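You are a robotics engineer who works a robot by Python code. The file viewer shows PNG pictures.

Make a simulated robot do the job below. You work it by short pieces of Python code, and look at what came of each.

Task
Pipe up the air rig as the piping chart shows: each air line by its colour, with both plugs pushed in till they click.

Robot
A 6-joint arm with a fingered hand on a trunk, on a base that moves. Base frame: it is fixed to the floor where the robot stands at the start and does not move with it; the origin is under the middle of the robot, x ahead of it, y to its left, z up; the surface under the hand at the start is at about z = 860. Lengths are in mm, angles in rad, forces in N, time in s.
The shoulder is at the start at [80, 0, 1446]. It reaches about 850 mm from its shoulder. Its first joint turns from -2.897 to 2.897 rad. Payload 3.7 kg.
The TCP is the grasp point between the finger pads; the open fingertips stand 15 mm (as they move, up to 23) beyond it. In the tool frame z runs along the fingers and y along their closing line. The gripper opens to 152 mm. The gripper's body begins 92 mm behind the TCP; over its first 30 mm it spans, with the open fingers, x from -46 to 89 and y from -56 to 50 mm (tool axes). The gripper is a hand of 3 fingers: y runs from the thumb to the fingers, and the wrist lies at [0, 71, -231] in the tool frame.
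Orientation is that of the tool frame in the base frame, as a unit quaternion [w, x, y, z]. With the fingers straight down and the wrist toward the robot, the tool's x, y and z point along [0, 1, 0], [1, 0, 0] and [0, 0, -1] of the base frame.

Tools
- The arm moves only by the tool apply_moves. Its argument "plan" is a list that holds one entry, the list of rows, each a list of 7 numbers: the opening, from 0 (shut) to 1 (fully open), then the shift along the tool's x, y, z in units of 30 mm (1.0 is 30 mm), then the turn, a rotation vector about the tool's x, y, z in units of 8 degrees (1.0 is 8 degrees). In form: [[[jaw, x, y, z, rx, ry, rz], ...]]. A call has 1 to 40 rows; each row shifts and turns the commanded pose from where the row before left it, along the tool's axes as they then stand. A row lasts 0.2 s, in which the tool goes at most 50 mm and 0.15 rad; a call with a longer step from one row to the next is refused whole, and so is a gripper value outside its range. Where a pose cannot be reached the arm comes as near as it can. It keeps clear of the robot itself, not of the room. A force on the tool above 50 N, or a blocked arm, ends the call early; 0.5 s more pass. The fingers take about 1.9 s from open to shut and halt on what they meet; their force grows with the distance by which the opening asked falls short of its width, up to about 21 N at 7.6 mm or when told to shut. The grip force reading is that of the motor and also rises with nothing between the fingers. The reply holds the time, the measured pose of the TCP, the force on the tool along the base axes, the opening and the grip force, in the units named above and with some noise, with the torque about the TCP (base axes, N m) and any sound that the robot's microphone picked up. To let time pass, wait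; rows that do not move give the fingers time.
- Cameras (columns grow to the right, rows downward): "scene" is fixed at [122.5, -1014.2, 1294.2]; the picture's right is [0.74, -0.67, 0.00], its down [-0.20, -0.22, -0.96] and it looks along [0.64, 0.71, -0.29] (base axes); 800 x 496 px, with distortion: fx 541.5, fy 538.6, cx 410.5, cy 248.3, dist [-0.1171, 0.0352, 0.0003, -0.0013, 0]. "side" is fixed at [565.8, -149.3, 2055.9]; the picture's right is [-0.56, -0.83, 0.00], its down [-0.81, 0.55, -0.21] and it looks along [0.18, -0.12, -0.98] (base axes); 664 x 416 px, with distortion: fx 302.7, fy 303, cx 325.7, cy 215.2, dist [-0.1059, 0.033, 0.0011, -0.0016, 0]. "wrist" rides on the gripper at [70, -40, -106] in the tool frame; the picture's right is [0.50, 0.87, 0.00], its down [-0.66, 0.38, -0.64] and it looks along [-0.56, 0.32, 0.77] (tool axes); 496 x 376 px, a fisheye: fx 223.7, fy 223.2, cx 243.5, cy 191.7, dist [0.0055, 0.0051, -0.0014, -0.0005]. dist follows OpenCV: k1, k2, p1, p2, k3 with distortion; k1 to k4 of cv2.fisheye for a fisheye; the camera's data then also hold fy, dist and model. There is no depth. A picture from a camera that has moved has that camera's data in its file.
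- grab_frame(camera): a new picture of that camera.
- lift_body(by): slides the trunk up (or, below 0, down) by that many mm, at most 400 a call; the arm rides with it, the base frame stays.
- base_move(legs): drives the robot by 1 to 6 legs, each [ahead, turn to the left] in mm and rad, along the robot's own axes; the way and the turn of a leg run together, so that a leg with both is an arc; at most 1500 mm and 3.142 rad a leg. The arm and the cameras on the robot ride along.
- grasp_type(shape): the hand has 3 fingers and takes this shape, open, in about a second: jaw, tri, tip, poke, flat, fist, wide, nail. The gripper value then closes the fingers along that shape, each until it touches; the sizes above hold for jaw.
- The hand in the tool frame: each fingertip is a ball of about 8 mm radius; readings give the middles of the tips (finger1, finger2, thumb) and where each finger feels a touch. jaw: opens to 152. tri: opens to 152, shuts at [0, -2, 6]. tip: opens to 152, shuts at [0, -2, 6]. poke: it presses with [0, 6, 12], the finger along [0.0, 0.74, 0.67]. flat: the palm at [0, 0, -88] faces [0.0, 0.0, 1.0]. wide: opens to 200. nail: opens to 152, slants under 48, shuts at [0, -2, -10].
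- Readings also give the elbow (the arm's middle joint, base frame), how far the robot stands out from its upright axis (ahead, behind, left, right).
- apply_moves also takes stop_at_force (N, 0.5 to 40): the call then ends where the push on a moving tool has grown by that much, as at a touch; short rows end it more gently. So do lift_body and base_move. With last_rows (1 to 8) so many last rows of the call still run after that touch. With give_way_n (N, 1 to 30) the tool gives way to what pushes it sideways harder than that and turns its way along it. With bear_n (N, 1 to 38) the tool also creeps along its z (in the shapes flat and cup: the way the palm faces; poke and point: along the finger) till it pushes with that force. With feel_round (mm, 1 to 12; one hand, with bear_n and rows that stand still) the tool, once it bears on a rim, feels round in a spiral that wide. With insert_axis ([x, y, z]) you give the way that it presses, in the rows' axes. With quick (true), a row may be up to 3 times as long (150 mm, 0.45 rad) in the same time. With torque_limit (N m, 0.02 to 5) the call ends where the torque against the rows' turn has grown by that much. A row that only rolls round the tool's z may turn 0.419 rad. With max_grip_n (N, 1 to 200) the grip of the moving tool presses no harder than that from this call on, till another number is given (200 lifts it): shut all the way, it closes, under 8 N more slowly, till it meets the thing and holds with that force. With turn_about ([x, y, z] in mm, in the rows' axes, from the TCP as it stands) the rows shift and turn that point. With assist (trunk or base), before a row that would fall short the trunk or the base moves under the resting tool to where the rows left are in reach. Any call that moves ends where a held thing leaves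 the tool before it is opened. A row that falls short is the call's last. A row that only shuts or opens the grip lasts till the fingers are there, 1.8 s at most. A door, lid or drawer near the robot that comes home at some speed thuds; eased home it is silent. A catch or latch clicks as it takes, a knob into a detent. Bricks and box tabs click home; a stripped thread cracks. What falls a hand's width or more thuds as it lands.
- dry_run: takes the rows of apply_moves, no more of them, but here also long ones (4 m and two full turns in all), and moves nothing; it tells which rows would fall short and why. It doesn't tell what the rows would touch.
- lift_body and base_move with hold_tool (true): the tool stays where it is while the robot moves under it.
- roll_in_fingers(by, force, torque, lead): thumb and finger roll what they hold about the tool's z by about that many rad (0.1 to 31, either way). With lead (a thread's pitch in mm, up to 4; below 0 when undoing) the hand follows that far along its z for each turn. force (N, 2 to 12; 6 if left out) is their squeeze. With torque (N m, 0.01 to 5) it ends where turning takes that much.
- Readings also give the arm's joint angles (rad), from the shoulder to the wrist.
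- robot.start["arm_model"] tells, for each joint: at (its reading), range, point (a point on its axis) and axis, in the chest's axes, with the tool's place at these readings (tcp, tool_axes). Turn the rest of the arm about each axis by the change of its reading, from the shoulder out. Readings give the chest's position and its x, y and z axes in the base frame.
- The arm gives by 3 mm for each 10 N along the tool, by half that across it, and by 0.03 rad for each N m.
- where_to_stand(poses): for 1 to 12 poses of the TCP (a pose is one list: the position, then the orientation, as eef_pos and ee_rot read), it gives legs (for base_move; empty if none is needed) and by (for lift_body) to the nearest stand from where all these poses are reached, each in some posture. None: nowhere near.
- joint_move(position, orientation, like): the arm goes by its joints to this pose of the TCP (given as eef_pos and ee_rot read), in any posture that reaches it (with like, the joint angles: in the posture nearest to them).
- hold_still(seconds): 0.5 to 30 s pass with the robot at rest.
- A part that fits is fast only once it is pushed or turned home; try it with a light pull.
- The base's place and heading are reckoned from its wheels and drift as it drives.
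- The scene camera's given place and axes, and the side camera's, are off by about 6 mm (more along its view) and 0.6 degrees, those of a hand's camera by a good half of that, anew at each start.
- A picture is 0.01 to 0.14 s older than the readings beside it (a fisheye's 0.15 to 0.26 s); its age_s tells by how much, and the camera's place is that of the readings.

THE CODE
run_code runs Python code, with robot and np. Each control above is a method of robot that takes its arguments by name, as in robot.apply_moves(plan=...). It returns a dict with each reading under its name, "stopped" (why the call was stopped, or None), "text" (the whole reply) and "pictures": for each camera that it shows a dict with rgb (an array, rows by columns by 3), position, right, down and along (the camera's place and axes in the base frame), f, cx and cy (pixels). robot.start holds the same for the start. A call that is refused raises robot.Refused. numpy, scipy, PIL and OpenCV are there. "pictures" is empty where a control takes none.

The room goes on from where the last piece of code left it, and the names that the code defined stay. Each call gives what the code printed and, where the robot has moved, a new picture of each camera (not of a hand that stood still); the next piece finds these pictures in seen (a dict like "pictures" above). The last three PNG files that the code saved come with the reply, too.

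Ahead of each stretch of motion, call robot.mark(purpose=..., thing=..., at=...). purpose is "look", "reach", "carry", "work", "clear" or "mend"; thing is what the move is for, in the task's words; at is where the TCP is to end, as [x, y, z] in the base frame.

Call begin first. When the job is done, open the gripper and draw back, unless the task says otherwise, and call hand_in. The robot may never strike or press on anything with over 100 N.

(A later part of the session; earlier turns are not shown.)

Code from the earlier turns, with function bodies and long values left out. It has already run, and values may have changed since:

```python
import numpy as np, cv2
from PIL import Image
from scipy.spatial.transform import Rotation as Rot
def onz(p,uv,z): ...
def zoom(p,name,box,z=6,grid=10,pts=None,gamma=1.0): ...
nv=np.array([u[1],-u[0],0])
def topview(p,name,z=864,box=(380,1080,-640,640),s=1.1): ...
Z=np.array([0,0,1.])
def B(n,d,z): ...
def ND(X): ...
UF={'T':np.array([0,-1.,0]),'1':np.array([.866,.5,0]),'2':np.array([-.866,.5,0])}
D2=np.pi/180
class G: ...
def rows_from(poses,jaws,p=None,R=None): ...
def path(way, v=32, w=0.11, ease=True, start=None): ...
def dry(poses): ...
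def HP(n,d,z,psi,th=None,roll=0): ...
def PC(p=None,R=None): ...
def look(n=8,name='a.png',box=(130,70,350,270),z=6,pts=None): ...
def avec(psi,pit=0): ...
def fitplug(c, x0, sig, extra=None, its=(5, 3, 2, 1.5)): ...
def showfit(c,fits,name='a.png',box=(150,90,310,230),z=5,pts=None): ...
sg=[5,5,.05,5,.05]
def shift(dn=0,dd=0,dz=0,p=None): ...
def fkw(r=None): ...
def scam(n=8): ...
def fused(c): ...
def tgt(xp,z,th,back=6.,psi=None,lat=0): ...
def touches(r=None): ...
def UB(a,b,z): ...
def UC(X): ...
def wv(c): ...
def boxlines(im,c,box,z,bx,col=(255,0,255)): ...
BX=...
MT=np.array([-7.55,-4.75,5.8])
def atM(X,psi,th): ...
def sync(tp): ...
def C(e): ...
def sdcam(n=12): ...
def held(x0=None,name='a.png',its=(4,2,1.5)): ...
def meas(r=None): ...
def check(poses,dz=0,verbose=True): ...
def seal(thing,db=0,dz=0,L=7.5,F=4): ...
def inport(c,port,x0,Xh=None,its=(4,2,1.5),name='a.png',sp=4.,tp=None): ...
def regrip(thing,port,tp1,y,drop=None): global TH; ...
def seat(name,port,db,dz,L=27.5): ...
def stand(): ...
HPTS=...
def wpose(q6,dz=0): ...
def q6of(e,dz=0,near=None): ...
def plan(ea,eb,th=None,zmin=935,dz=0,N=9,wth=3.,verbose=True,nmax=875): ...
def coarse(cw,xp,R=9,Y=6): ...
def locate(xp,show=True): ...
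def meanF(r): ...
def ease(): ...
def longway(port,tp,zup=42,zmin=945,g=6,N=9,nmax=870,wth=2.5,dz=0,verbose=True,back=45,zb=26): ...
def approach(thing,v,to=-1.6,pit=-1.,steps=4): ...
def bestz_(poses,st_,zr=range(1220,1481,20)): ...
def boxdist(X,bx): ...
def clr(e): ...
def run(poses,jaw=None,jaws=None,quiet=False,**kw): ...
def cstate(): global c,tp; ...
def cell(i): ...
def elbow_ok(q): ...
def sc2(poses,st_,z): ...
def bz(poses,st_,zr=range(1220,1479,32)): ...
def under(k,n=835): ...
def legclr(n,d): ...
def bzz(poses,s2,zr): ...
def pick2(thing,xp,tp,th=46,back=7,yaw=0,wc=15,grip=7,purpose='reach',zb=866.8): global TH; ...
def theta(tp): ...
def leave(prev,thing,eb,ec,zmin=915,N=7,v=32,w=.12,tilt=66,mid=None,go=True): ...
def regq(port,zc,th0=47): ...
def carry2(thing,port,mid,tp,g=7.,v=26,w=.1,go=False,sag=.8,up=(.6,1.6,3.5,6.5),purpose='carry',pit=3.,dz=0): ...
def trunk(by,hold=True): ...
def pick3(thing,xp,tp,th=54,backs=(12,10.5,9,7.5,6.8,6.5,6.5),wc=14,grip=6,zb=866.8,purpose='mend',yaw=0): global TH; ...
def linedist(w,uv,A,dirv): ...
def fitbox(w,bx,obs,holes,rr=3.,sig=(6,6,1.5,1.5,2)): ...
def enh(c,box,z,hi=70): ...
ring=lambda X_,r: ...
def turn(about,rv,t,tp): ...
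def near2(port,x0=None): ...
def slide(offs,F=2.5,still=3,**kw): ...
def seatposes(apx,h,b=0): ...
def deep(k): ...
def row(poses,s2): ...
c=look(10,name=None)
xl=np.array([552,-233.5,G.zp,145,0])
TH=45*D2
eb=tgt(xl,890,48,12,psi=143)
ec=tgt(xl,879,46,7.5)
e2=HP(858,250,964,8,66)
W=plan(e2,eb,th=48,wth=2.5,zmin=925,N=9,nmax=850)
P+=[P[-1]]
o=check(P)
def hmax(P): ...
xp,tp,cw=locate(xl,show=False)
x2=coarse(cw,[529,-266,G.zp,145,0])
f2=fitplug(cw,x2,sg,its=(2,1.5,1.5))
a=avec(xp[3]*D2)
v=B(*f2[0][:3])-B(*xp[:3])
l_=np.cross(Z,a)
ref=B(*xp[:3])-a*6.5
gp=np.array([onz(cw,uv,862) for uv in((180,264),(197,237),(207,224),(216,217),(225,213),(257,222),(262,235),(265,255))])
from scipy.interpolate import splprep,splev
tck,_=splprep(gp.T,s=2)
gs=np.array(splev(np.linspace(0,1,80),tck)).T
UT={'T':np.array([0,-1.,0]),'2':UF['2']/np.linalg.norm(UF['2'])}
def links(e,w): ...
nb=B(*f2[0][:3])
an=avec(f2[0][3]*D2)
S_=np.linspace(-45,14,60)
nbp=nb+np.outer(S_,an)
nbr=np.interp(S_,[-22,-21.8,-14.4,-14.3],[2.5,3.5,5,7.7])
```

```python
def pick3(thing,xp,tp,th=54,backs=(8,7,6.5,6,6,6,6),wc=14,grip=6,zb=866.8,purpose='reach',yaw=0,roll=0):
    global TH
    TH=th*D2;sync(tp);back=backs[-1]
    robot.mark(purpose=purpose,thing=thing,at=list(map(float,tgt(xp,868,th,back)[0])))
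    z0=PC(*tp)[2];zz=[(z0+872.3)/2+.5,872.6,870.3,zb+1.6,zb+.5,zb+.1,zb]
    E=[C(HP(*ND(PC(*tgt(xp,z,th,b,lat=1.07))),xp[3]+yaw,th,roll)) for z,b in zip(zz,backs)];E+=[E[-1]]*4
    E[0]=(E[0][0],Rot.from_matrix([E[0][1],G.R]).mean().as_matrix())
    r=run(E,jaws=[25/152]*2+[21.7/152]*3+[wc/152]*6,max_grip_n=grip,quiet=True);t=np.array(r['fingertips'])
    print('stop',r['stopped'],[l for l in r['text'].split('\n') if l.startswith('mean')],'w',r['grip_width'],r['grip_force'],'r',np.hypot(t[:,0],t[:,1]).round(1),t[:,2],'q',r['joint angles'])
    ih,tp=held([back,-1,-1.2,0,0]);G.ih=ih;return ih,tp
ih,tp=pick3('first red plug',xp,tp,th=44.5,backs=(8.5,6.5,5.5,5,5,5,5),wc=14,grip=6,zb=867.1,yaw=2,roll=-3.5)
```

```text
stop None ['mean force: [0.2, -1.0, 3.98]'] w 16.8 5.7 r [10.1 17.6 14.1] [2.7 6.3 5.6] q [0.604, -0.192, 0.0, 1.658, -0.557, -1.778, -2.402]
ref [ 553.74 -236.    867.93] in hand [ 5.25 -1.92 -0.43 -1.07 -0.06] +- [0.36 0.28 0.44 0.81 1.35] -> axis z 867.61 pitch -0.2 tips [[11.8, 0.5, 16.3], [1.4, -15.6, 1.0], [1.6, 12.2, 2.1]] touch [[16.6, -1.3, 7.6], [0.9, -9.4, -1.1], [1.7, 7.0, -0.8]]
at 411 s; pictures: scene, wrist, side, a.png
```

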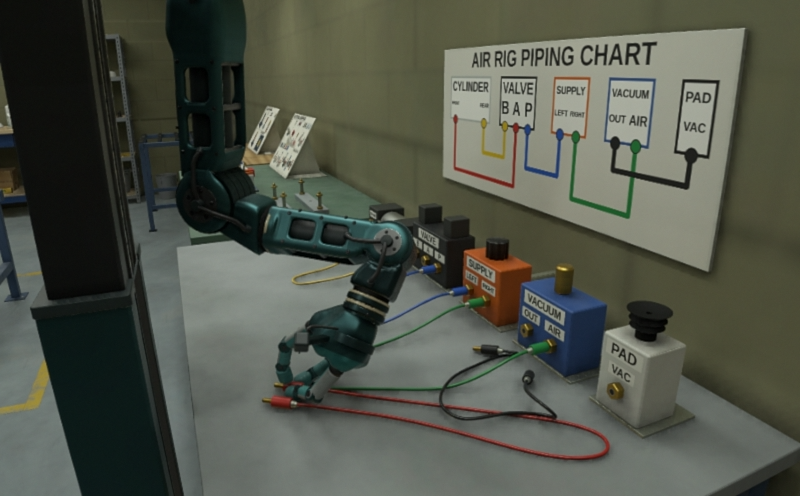

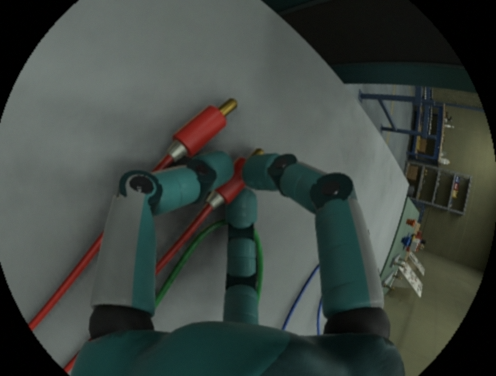

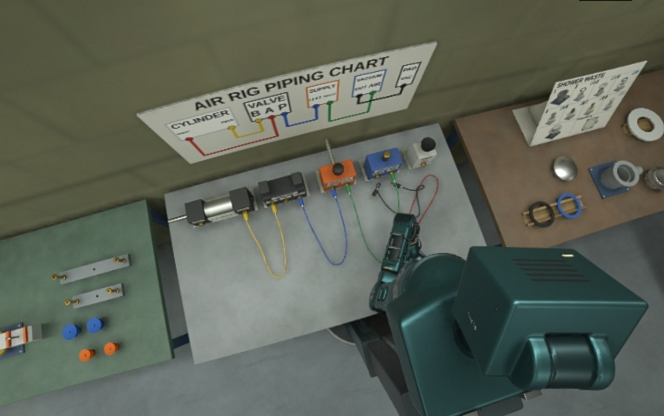

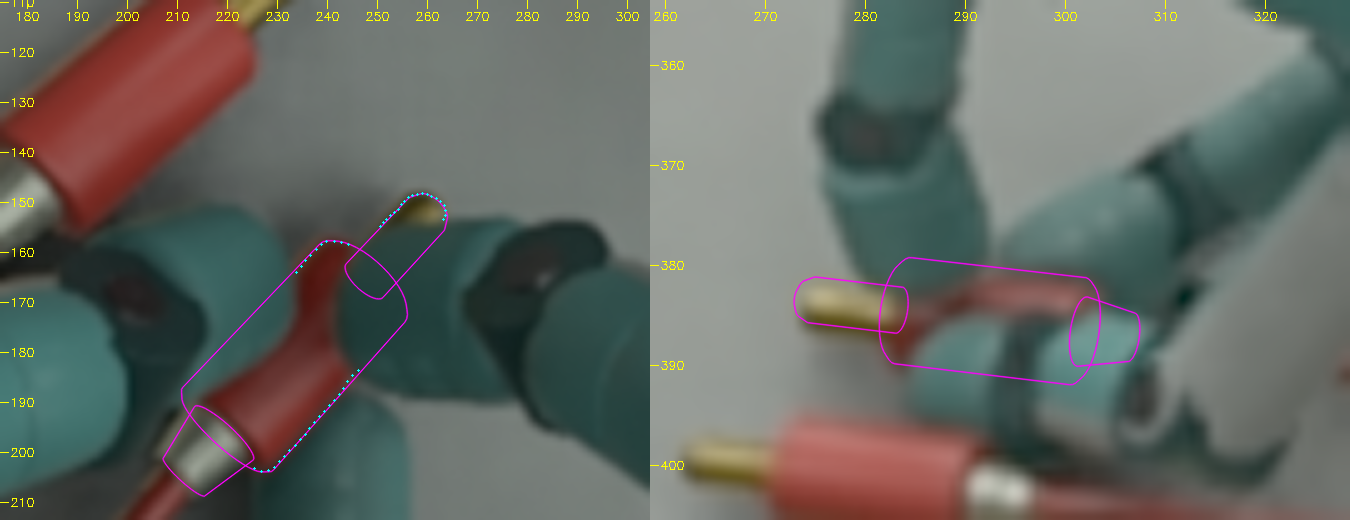

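```python
apex=UB(12,325,949.);hp=G.psi/D2+25;ac=avec(hp*D2);lc=np.cross(Z,ac);Mx=apex.copy();Mx[2]=0
sync(tp);G.off=G.off+Z*.9
P0=[shift(0,0,z) for z in(.6,1.6,3.2,6)]
ea=(tp[0]+Z*17+B(4,2,0),tp[1]);eh=atM(Mx-ac*12+Z*966,hp,43);eb=atM(Mx-ac*75+Z*963+lc*-25,hp+8,44)
W=plan(ea,eb,th=44.5,wth=3,zmin=925,N=9,nmax=850)
P=P0+path([C(e) for e in [ea]+W+[eh]],v=28,w=.1,start=P0[-1]);P+=[P[-1]];o=check(P);print(o[:,6].round(2),o[:,1].round(2));dry(P)
print(hmax(P[8:-8]),[clr(e) for e in P[-10::2]]);print([clr(e) for e in seatposes(apex,25,5)])
```

```text
[ 622. -208.  911.] head 144 pitch -11 roll 12
[ 675. -174.  925.] head 137 pitch -16 roll 21
[ 713. -131.  928.] head 125 pitch -15 roll 29
[740. -85. 926.] head 112 pitch -8 roll 32
[761. -40. 925.] head 99 pitch -1 roll 29
[780.   5. 925.] head 87 pitch 2 roll 22
[798.  50. 927.] head 76 pitch 3 roll 16
[819.  95. 933.] head 63 pitch 2 roll 10
[842. 140. 945.] head 49 pitch 0 roll 5
[870. 184. 962.] head 33 pitch 0 roll 0
rows 36 min margin 0.1 min elbow z 1133.0 min q4 1.36 max dq 0.17 end [-0.7   0.35  1.36  0.51 -1.26  1.03]
[0.22 0.21 0.21 0.2  0.18 0.14 0.12 0.11 0.1  0.1  0.1  0.11 0.11 0.11 0.11 0.11 0.11 0.12 0.12 0.13 0.14 0.16 0.19 0.22 0.26 0.31 0.36 0.41 0.47
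 0.52 0.57 0.63 0.69 0.73 0.75 0.75] [-0.2  -0.2  -0.2  -0.2  -0.2  -0.21 -0.21 -0.22 -0.22 -0.22 -0.22 -0.22 -0.21 -0.21 -0.21 -0.21 -0.2  -0.19 -0.18 -0.17 -0.15 -0.13 -0.11 -0.08
 -0.05 -0.02  0.01  0.04  0.07  0.11  0.14  0.19  0.27  0.33  0.35  0.35]
every row is in reach
fingertips at the last pose, as now bent (base frame): [[956.0, -61.0, 982.0], [946.0, -77.0, 967.0], [943.0, -50.0, 969.0]]
('max n', array([870., 773., 841., 839., 786., 854., 858.]), 'min z', array([ 896.,  968., 1071.,  950.,  910.,  975.,  947.])) [{}, {}, {'val': (29.4, 0)}, {'val': (15.2, 0), 'c2': (12.6, 0)}, {'val': (23.4, 6), 'c2': (0.8, 0)}]
[{'val': (20.5, 0), 'c2': (3.6, 0)}, {'val': (15.4, 6), 'c2': (-8.2, 0)}, {'val': (17.2, 6), 'c2': (-11.4, 0)}, {'val': (17.7, 6), 'c2': (-14.2, 0)}, {'val': (19.4, 0), 'c2': (9.6, 0)}]
at 411 s; pictures: scene, wrist, side
```

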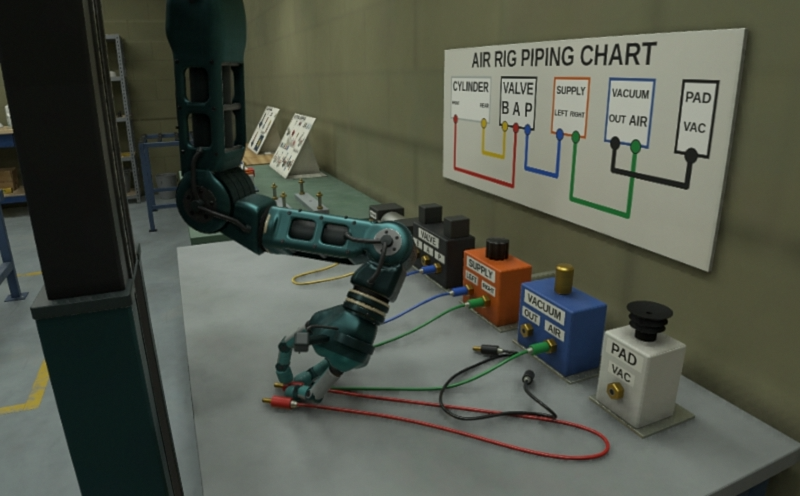

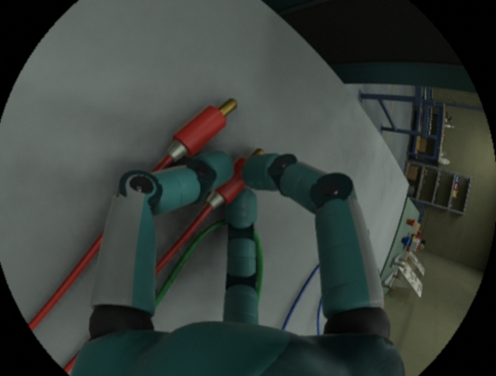

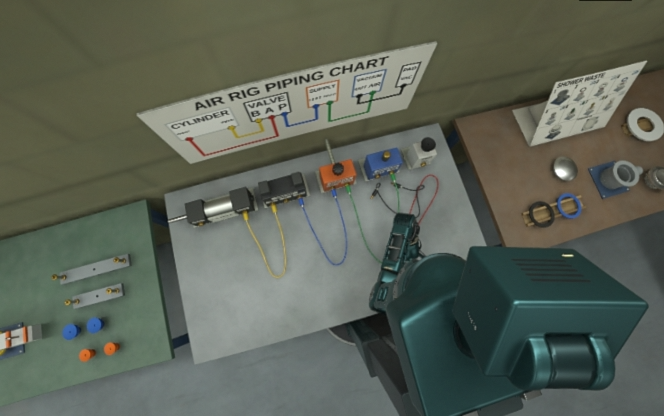

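```python
import inspect
names=[k for k,v in globals().items() if inspect.isfunction(v)]
import sys
import linecache,re
cells=[k for k in linecache.cache if re.search(r'code\d+$',k)]
ids=sorted(int(re.search(r'code(\d+)$',k).group(1)) for k in cells)
print(len(P),ND(P[0][0]-G.p),ND(P[-1][0]))
robot.mark(purpose='carry',thing='first red plug, to seat it in the fingers',at=list(map(float,eh[0])))
r=run(P);apt=apex.copy();G.ih=cstate();print(touches())
w=wv(c);box=np.array((150,70,330,230));im=zoom(w,None,box,6,gamma=.6)
print(BX.keys());boxlines(im,w,box,6,BX['c2'],(255,255,0));Image.fromarray(im).save('a.png')
```

```text
36 [0.  0.  0.6] [918.62 238.65 977.67]
t 418.7 stop None ND [917.78 234.91 978.  ] err [-0.85 -3.74  0.33] 0.01 F [0.06 0.13 0.  ] w 15.9 2.9 tips [[9.9, 5.5, 4.2], [-14.8, 9.5, 6.3], [-0.6, -14.9, 5.7]] q [-0.7, 0.34, 0.0, 1.372, 0.51, -1.257, 1.014] chest z 1476.9
   > touch: [-, [-13.3, 2.7, 8.2], [-4.2, -10.4, 6.7]]
   > joints allow a turn about the tool's z of: [1.396, -4.363]
[ 5.86 -1.67 -1.9  -1.67  5.62] tips mid-apex: along -12.8 left 1.9 up 17.5 plug z 963.8 pitch 4.8 [[13.8, 0.2, 16.1], [1.4, -15.6, 1.0], [1.1, 12.6, 1.5]]
[None, array([ 1.24, -8.99, -1.86]), array([1.14, 6.91, 0.14])]
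dict_keys(['sup', 'val', 'vac', 'pad', 'c1', 'c2'])
at 419 s; pictures: scene, wrist, side, b.png, a.png
```

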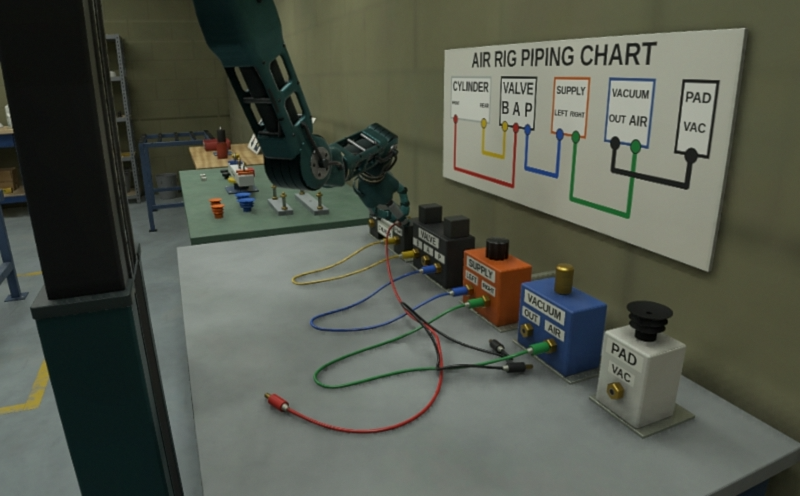

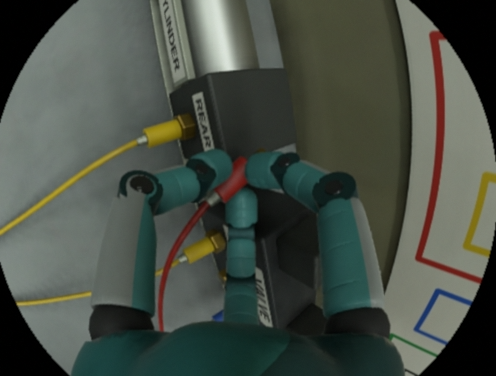

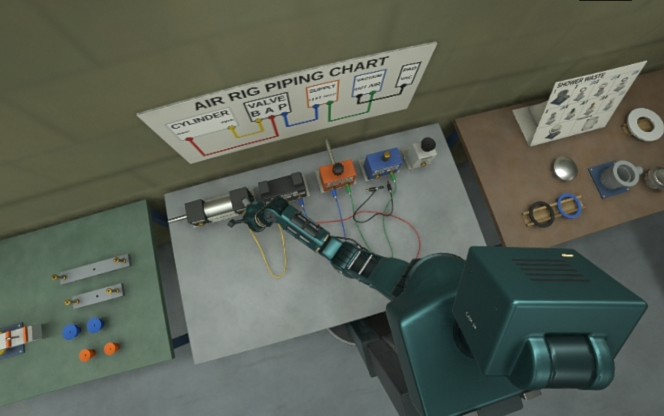

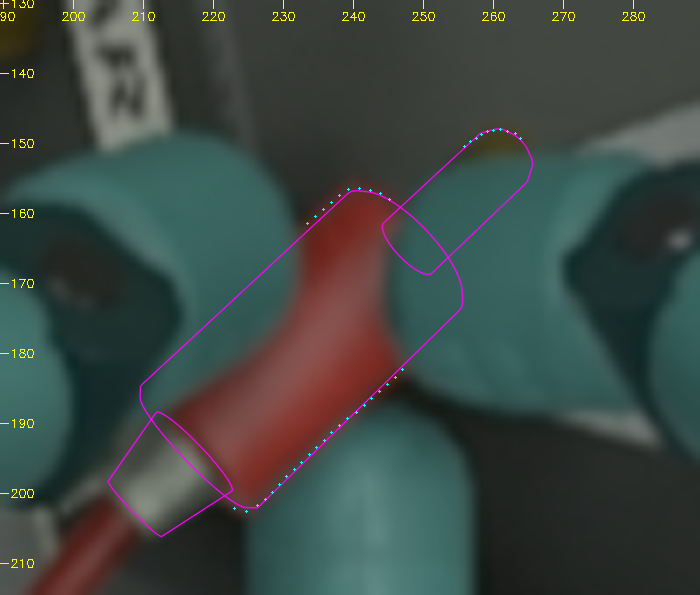

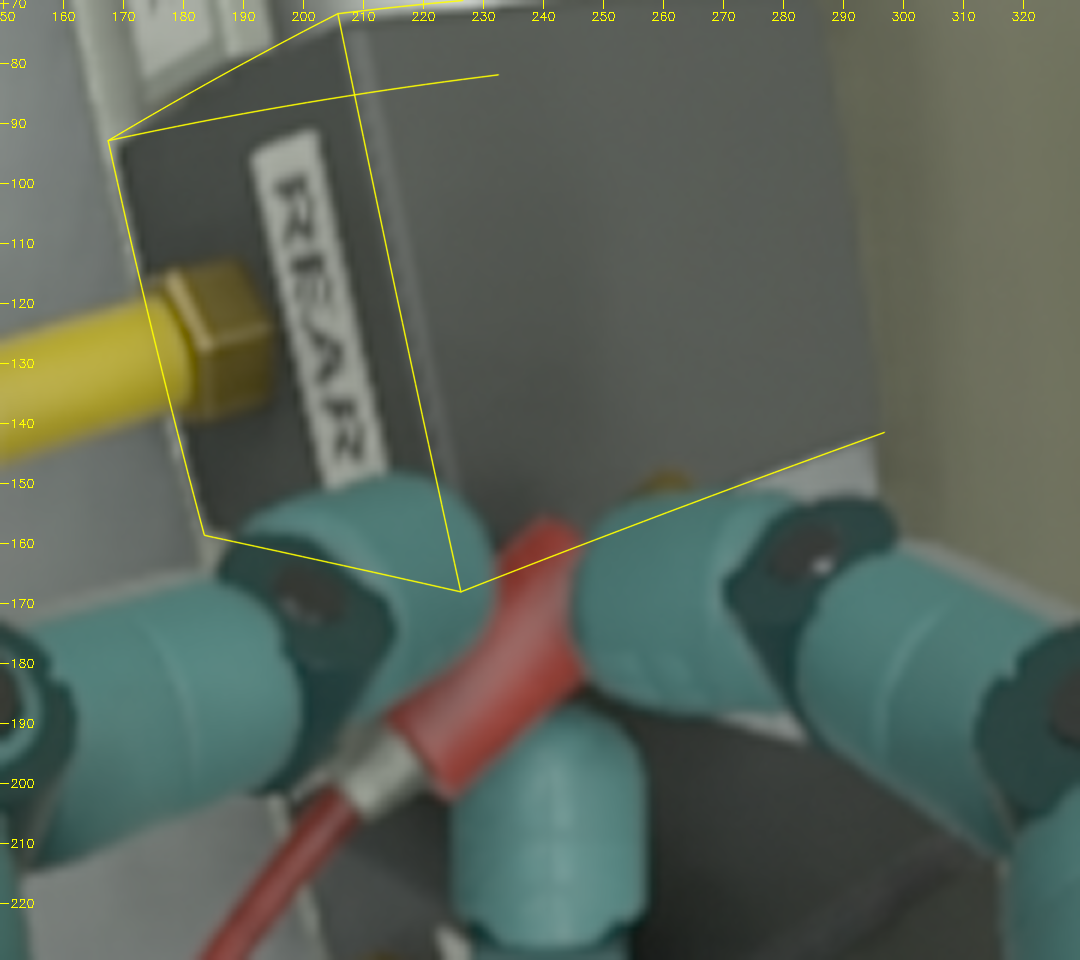

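```python
s=scam(16);im=zoom(s,None,(250,210,590,450),3.4,gamma=.7);Image.fromarray(im).save('a.png')
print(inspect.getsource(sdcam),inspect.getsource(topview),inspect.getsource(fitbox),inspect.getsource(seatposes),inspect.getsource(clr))
sd=sdcam(16);im=zoom(sd,None,(230,160,440,300),5.5,gamma=.7);Image.fromarray(im).save('b.png')
```

```text
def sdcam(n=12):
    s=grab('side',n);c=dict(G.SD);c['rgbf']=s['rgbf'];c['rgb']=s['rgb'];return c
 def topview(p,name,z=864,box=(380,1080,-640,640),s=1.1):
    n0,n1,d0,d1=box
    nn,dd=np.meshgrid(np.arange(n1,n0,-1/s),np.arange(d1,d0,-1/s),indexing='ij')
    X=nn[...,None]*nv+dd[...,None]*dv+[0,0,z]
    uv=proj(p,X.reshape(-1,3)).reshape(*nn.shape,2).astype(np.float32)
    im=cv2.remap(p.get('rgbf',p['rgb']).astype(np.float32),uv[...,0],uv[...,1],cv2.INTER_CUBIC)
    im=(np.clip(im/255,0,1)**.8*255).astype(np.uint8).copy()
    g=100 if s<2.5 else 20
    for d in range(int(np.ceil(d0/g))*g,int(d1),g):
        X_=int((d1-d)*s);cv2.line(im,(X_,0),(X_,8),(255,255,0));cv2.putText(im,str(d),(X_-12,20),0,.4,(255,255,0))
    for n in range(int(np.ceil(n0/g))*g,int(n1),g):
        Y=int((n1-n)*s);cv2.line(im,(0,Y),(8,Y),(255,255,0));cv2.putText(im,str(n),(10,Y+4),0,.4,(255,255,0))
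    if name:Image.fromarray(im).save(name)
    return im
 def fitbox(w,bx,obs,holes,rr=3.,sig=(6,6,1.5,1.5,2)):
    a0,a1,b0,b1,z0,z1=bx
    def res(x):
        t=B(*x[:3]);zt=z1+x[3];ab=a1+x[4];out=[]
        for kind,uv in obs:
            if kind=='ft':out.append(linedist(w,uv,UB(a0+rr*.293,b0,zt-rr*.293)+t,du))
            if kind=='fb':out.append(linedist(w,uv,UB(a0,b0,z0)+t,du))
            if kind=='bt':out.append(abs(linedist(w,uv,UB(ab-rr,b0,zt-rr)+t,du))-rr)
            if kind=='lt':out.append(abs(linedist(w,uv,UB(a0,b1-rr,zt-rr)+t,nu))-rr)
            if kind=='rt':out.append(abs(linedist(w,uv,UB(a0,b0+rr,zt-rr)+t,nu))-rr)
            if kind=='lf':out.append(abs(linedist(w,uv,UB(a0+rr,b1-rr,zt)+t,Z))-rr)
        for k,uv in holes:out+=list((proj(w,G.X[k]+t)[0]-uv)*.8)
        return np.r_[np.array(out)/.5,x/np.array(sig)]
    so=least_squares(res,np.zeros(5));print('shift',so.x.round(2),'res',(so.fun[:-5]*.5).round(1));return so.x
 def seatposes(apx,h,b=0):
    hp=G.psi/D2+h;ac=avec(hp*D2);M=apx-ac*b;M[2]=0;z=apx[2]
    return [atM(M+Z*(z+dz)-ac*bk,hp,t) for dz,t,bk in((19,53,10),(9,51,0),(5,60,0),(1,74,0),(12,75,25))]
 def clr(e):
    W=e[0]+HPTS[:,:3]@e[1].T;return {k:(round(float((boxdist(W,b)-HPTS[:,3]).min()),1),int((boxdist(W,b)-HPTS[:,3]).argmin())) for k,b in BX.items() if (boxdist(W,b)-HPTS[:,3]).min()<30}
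at 419 s; pictures: a.png, b.png
```

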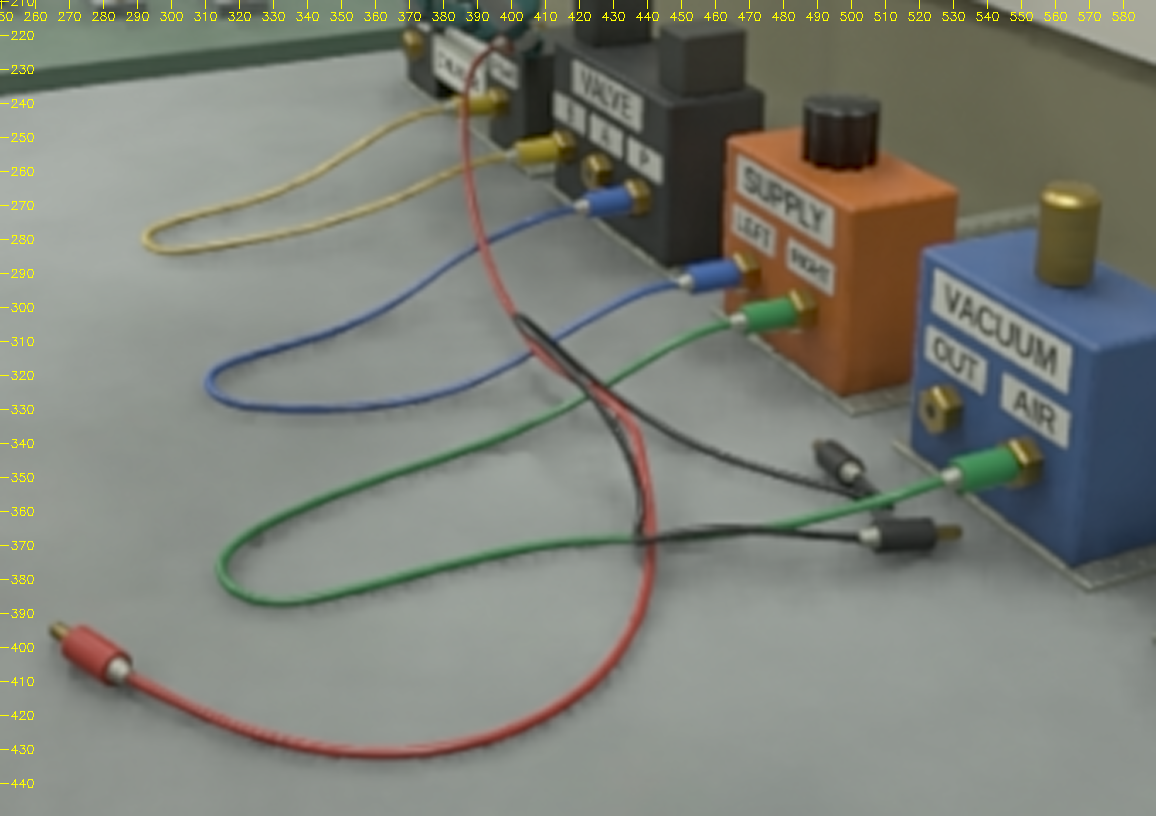

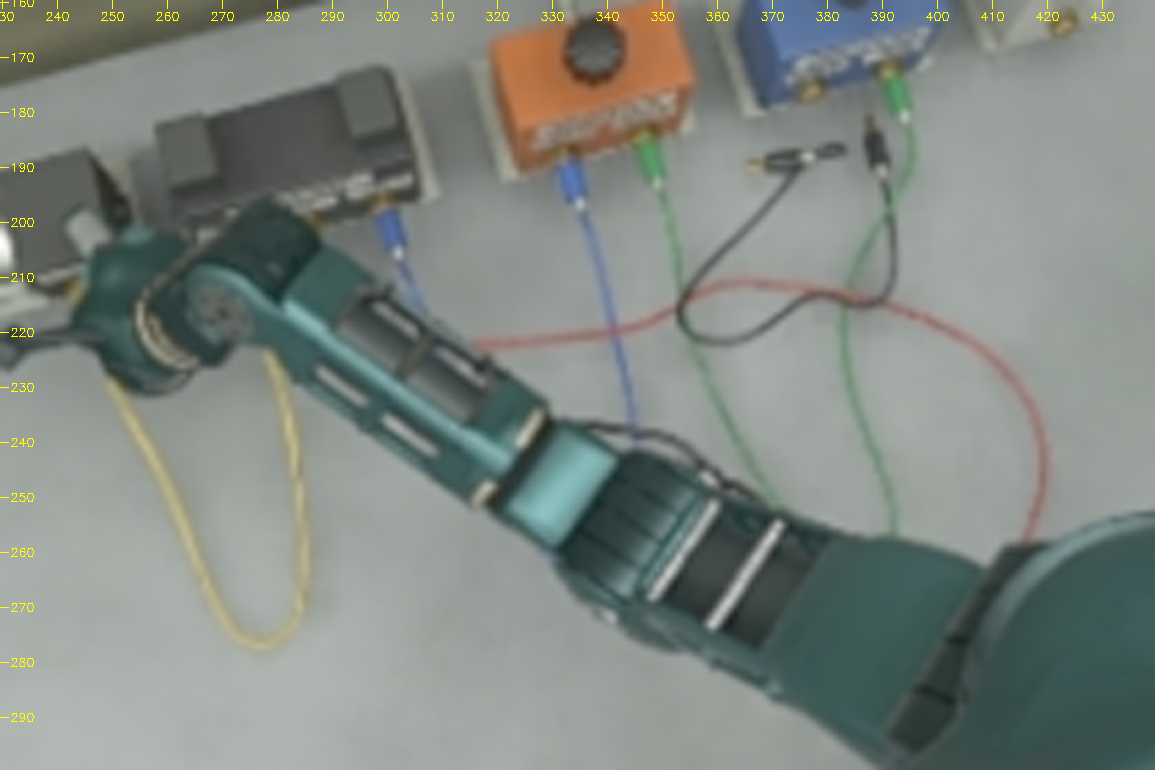

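```python
for h in (25,30,35,40): print(h,[clr(e) for e in seatposes(apex,h,3)])
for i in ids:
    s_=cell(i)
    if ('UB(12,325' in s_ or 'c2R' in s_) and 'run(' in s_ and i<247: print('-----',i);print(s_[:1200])
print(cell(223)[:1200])
```

```text
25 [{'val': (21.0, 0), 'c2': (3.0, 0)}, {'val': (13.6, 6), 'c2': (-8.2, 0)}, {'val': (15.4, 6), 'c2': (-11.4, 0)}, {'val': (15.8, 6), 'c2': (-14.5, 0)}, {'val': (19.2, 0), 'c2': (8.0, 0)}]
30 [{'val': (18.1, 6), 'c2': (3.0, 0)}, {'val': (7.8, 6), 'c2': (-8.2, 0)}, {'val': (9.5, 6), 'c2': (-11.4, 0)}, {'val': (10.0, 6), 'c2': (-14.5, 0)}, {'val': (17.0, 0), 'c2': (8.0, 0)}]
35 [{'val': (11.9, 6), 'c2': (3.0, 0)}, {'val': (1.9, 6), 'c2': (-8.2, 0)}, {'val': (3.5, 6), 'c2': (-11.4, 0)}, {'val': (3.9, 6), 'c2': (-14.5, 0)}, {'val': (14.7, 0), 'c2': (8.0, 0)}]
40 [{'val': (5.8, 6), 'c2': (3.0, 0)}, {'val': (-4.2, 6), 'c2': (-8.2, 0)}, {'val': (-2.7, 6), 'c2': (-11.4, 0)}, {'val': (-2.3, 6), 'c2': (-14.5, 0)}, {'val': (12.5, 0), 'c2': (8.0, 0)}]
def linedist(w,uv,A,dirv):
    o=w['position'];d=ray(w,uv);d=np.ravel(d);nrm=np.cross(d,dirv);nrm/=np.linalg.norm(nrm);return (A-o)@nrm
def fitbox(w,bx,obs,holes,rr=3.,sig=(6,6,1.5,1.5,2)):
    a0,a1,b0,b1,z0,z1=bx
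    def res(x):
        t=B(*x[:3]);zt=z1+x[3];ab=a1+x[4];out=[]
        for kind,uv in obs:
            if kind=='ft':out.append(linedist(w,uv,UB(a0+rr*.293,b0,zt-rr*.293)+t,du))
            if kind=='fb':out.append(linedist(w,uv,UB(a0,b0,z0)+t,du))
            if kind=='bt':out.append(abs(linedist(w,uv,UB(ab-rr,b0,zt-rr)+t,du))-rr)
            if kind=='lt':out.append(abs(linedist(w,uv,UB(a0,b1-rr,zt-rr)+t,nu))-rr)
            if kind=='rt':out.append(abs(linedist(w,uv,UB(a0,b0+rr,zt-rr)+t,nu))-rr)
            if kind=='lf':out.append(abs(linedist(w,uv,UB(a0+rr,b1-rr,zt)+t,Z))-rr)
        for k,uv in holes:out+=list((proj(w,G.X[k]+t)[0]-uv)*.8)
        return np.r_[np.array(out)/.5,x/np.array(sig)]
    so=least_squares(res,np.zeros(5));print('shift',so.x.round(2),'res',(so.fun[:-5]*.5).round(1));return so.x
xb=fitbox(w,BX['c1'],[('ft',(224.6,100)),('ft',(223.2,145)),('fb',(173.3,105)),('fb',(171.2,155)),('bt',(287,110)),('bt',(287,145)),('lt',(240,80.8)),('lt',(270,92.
at 419 s; pictures: none, as the robot has not moved
```

```python
c=look(24,name=None);tp=fused(c);w=wv(c)
box=np.array((160,55,320,205));im=enh(w,box,7,130);
for x in range(160,320,10):cv2.putText(im,str(x),(int((x-160+.5)*7)-12,12),0,.4,(255,255,0));cv2.line(im,(int((x-160+.5)*7),14),(int((x-160+.5)*7),22),(255,255,0))
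for y in range(60,205,10):cv2.putText(im,str(y),(10,int((y-55+.5)*7)+4),0,.4,(255,255,0));cv2.line(im,(0,int((y-55+.5)*7)),(8,int((y-55+.5)*7)),(255,255,0))
Image.fromarray(im).save('a.png');print(BX['c2'],BX['val'],UC(G.X['REAR']),UC(G.X['FRONT']),BX['c1'])
g=w['rgbf'].mean(-1)
for y in(85,110,135):print(y,g[y,204:232].round().astype(int))
for y in(85,110,135):print(y,g[y,282:300].round().astype(int))
for x in(286,290,294):print(x,g[138:156,x].round().astype(int))
for x in(225,245,275):print(x,g[62:78,x].round().astype(int))
```

```text
[12, 92, 325, 395, 864.3, 947] [12, 82, 105, 275, 864.3, 974.3] [ -0.01 359.94 904.08] [  0.06 539.48 904.17] [12, 92, 505, 575, 864.3, 947]
85 [32 32 32 34 40 51 58 61 58 50 46 46 46 46 46 46 45 45 45 45 45 44 44 44 44 44 44 44]
110 [109  92  60  31  26  27  28  28  29  34  42  46  53  55  48  43  43  43  42  42  42  41  41  41  41  40  40  40]
135 [ 83  90  96  95  96 102 101  79  43  26  26  26  26  26  30  35  41  43  45  40  36  35  35  35  35  35  35  35]
85 [44 44 44 44 44 43 43 47 49 49 49 50 50 49 49 49 49 50]
110 [44 43 44 44 44 44 44 44 43 42 42 46 48 48 47 47 48 48]
135 [44 44 44 43 44 43 43 43 43 43 43 43 43 42 43 46 46 46]
286 [43 43 43 43 43 42 42 54 74 87 90 90 91 88 69 42 25 22]
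290 [43 43 43 43 41 43 60 76 85 87 87 87 86 73 51 29 23 24]
294 [43 42 42 41 43 56 66 70 73 76 80 83 86 80 63 35 23 23]
225 [209 209 208 208 206 204 202 199 170  99  46  42  45  45  45  45]
245 [87 87 86 84 83 84 79 56 41 43 46 46 46 46 46 46]
275 [94 93 93 94 96 90 57 41 43 45 45 45 45 45 45 45]
at 419 s; pictures: a.png
```

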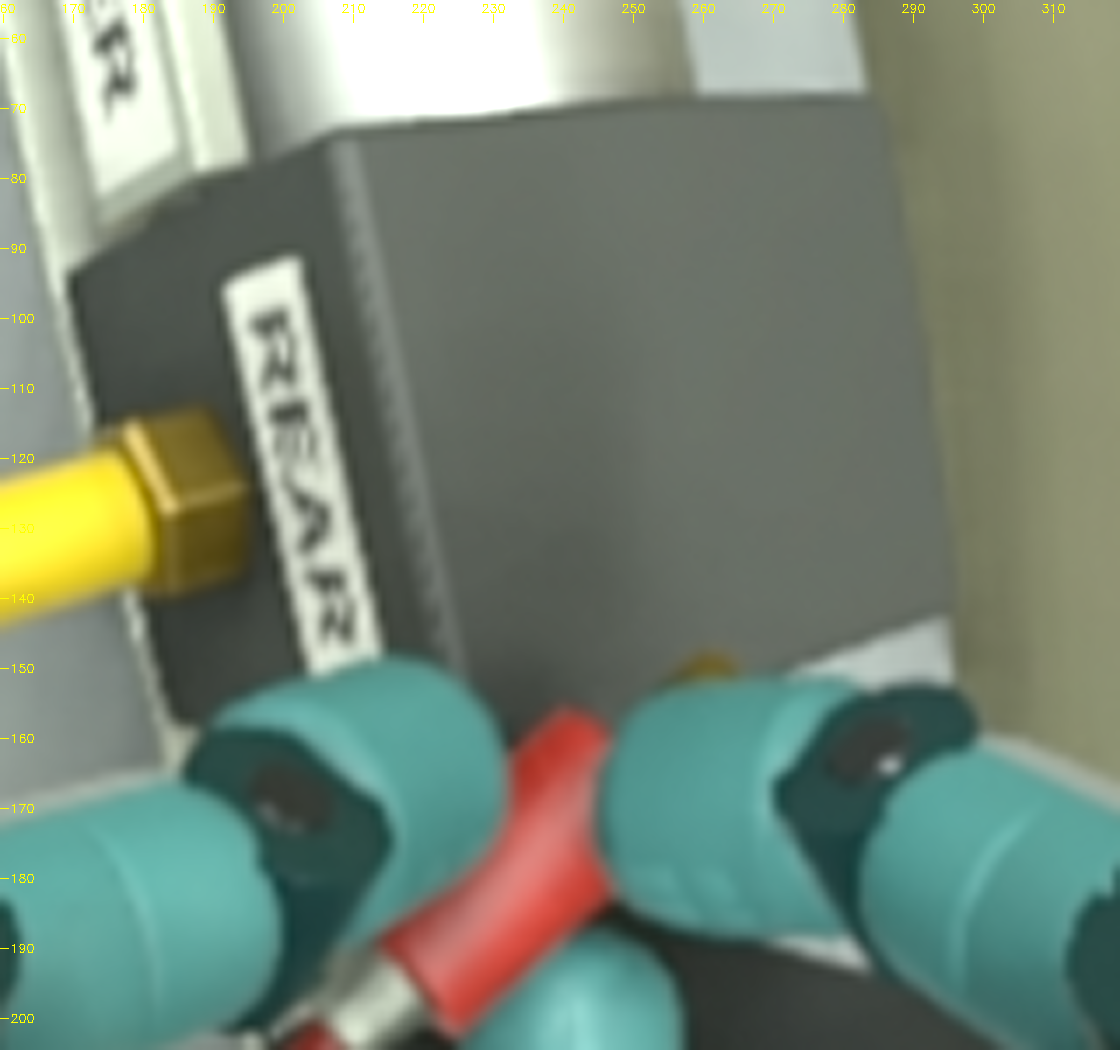

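```python
bx=list(BX['c2']);bx[5]=949
obs=[('ft',(211,85)),('ft',(216.3,110)),('ft',(221.2,135)),('bt',(288.5,85)),('bt',(292.6,110)),('bt',(296.5,135)),('rt',(286,145.4)),('rt',(290,144.2)),('lt',(225,70.6)),('lt',(245,68.7)),('lt',(275,67.7)),('fb',(169.8,100)),('fb',(180,145))]
xb=fitbox(w,bx,obs,[]);print(UC(w['position']),UC(tp[0]+tp[1]@MT),'meas',UC(meas()[0]+meas()[1]@MT),'fk',UC(fkw()[0]+fkw()[1]@MT))
xb=fitbox(w,bx,obs,[],sig=(6,6,.3,.3,2))
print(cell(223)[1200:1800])
```

```text
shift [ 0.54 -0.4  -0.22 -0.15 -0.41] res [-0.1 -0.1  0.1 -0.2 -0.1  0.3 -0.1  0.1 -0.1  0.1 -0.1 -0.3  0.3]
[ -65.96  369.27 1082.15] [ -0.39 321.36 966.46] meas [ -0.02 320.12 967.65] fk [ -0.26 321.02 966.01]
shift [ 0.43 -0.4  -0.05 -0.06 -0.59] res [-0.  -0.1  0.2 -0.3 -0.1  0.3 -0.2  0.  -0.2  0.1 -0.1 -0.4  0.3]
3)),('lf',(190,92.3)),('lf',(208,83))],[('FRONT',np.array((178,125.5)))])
at 419 s; pictures: none, as the robot has not moved
```

```python
hp=G.psi/D2+30;ac=avec(hp*D2);lc=np.cross(Z,ac)
apt=apex+B(.5,-.4,0);Mx=apt.copy();Mx[2]=0;sync(tp)
E=[C(atM(Mx+ac*b+lc*l+Z*z,hp+h,t)) for b,l,z,h,t in((-10,2,966,-3.5,42.6),(-6,2,965,-2,42),(-2.5,2,963.3,-.7,41.6),(-.5,2,961,0,41.3),(0,2,959,0,41.3),(0,2,958,0,41.3),(0,2,958,0,41.3),(0,2,958,0,41.3))]
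o=check(E+[C(atM(Mx+ac*0+Z*950.5,hp,74))]);print(o[:,6].round(2),o[:,5].round(2))
d_=robot.dry_run(plan=[rows_from(E,[G.jaw]*len(E))])['text'];print(d_.split('\n')[0])
robot.mark(purpose='work',thing='seat the red plug deeper in the fingers',at=list(map(float,atM(Mx+Z*951,hp,74)[0])))
r=run(E);G.ih=cstate()
```

```text
rows 9 min margin 0.69 min elbow z 1146.0 min q4 1.19 max dq 0.68 end [-0.69  0.18  1.19  0.89 -0.62  0.25]
[0.72 0.7  0.7  0.69 0.7  0.7  0.7  0.7  1.15] [1.   0.96 0.93 0.91 0.91 0.9  0.9  0.9  0.25]
every row is in reach
t 420.8 stop None ND [930.73 241.29 970.  ] err [-0.06 -2.78  0.9 ] 0.011 F [-0.31  0.95  3.2 ] w 16.3 5.4 tips [[8.6, 4.7, 3.0], [-13.3, 7.9, 6.3], [-0.2, -15.2, 4.5]] q [-0.66, 0.419, 0.0, 1.237, 0.565, -1.3, 0.901] chest z 1476.5
   > mean force: [-1.0, 0.78, 2.9]
   > touch: [[6.7, 3.6, 13.1], [-12.4, 2.9, 6.4], [-4.4, -10.2, 7.0]]
   > joints allow a turn about the tool's z of: [1.571, -4.363]
[ 5.75 -1.14 -1.42 -0.58  4.18] tips mid-apex: along 1.0 left 1.5 up 10.1 plug z 956.7 pitch 1.1 [[11.8, 0.2, 15.8], [1.8, -13.5, 1.3], [0.4, 13.1, 2.5]]
at 421 s; pictures: scene, wrist, side, b.png
```

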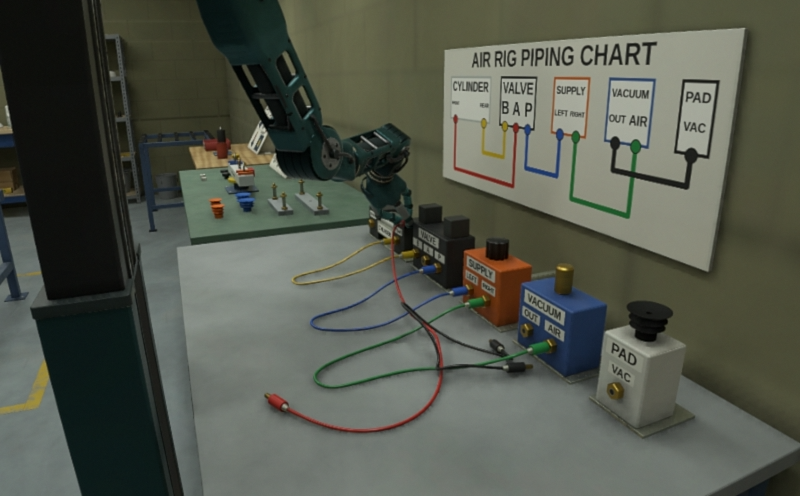

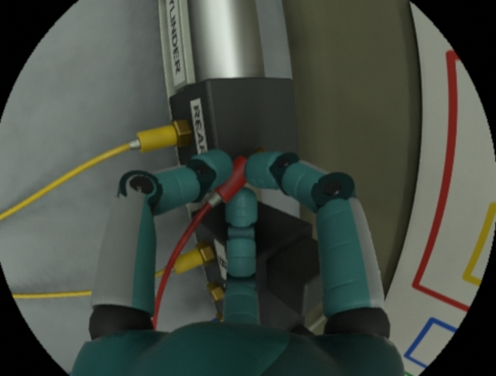

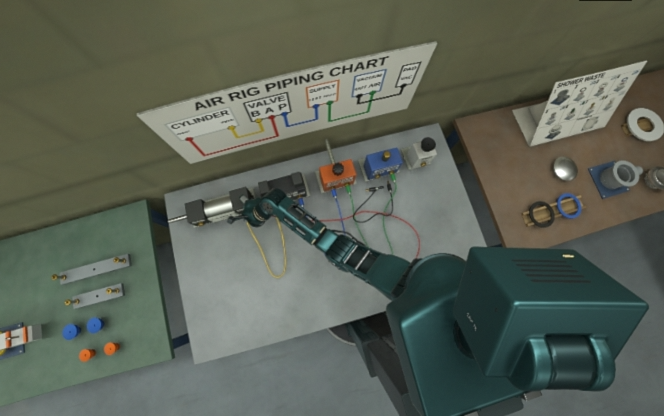

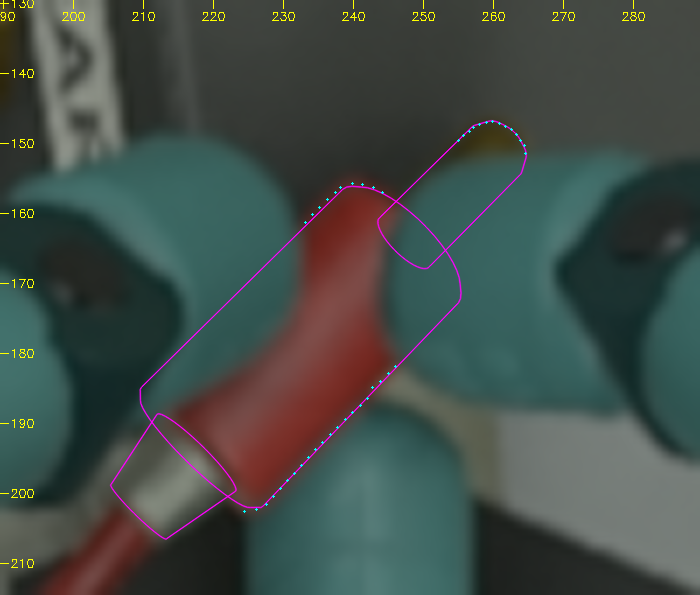

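```python
sync(tp)
T_=np.linspace(0,1,11)[1:]
E=[C(atM(Mx+ac*(1-3.2*t**1.5)+lc*(1.5+.9*t)+Z*(959.1-9.6*t),hp,41.5+32.5*t)) for t in T_];E=[(G.p,G.R)]+E+[E[-1]]*3
o=check(E);print(o[:,4].round(2),o[:,5].round(2),o[:,6].round(2))
d_=robot.dry_run(plan=[rows_from(E,[G.jaw]*len(E))])['text'];print(d_.split('\n')[0]);print([clr(e) for e in E[::4]])
```

```text
rows 14 min margin 0.7 min elbow z 1146.0 min q4 1.19 max dq 0.12 end [-0.7   0.18  1.19  0.89 -0.62  0.25]
[-1.3  -1.25 -1.19 -1.13 -1.06 -0.99 -0.92 -0.85 -0.77 -0.7  -0.62 -0.62 -0.62 -0.62] [0.9  0.86 0.82 0.78 0.74 0.68 0.62 0.55 0.47 0.37 0.25 0.25 0.25 0.25] [0.7  0.76 0.81 0.88 0.94 1.01 1.09 1.16 1.23 1.2  1.16 1.16 1.16 1.16]
every row is in reach
[{'val': (4.3, 6), 'c2': (-8.4, 0)}, {'val': (5.9, 6), 'c2': (-10.9, 0)}, {'val': (8.9, 6), 'c2': (-13.7, 0)}, {'val': (9.7, 6), 'c2': (-15.3, 0)}]
at 421 s; pictures: scene, wrist, side
```

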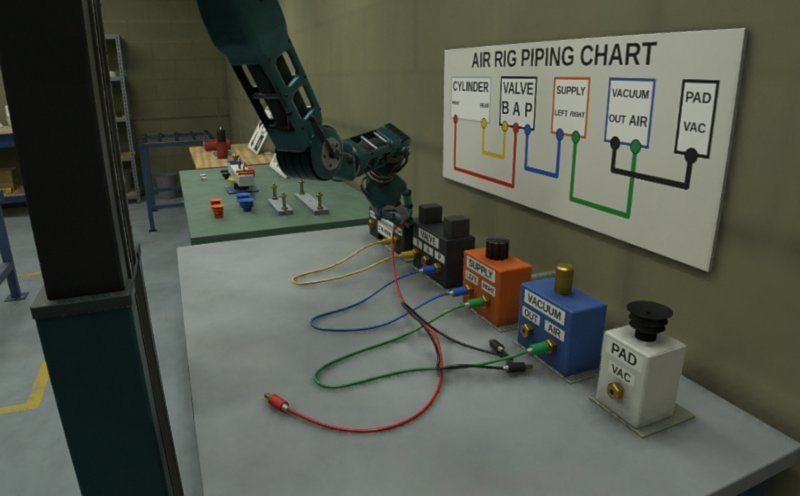

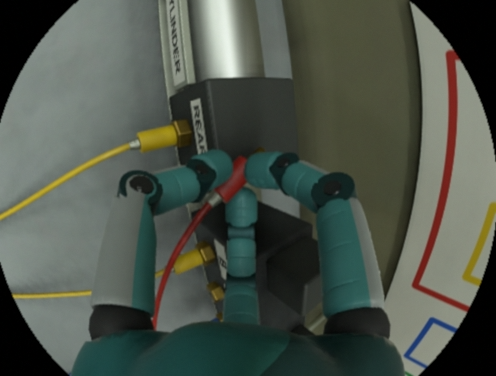

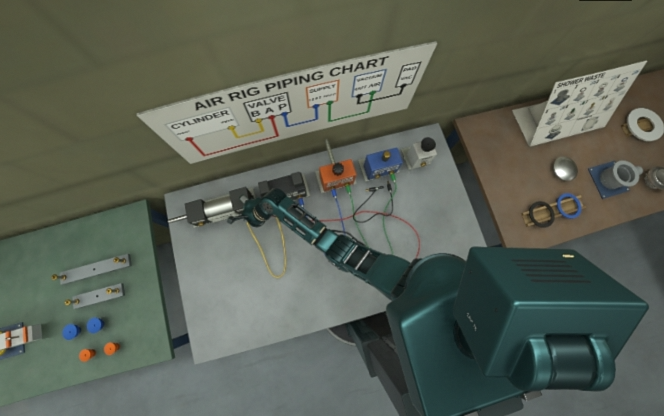

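```python
r=run(E,max_grip_n=2.5)
TH=74*D2;G.ih=np.array([8.5,-1,9,0,0.]);G.ih=cstate();print(touches())
```

```text
t 423.7 stop None ND [922.94 237.77 959.4 ] err [ 0.53 -2.46 -0.04] 0.004 F [0.22 0.28 2.1 ] w 16.2 2.8 tips [[12.9, 7.8, 4.7], [-13.3, 7.9, 6.3], [0.5, -14.4, 5.6]] q [-0.691, 0.171, 0.0, 1.197, 0.885, -0.623, 0.253] chest z 1476.5
   > mean force: [0.72, -0.26, 2.88]
   > touch: [[7.1, 6.6, 7.6], [-8.8, 3.7, 4.9], [-0.9, -8.5, 5.9]]
   > joints allow a turn about the tool's z of: [1.396, -3.142]
[ 5.17 -1.24  9.53  0.11  2.99] tips mid-apex: along -2.2 left 2.0 up -0.4 plug z 957.3 pitch 2.5 [[5.6, -0.3, 24.2], [0.9, -13.5, 2.0], [0.4, 12.7, 3.0]]
[array([ 6.83, -2.17, 18.01]), array([ 0.04, -7.6 ,  4.13]), array([1.2 , 6.91, 4.56])]
at 424 s; pictures: scene, wrist, side, b.png
```

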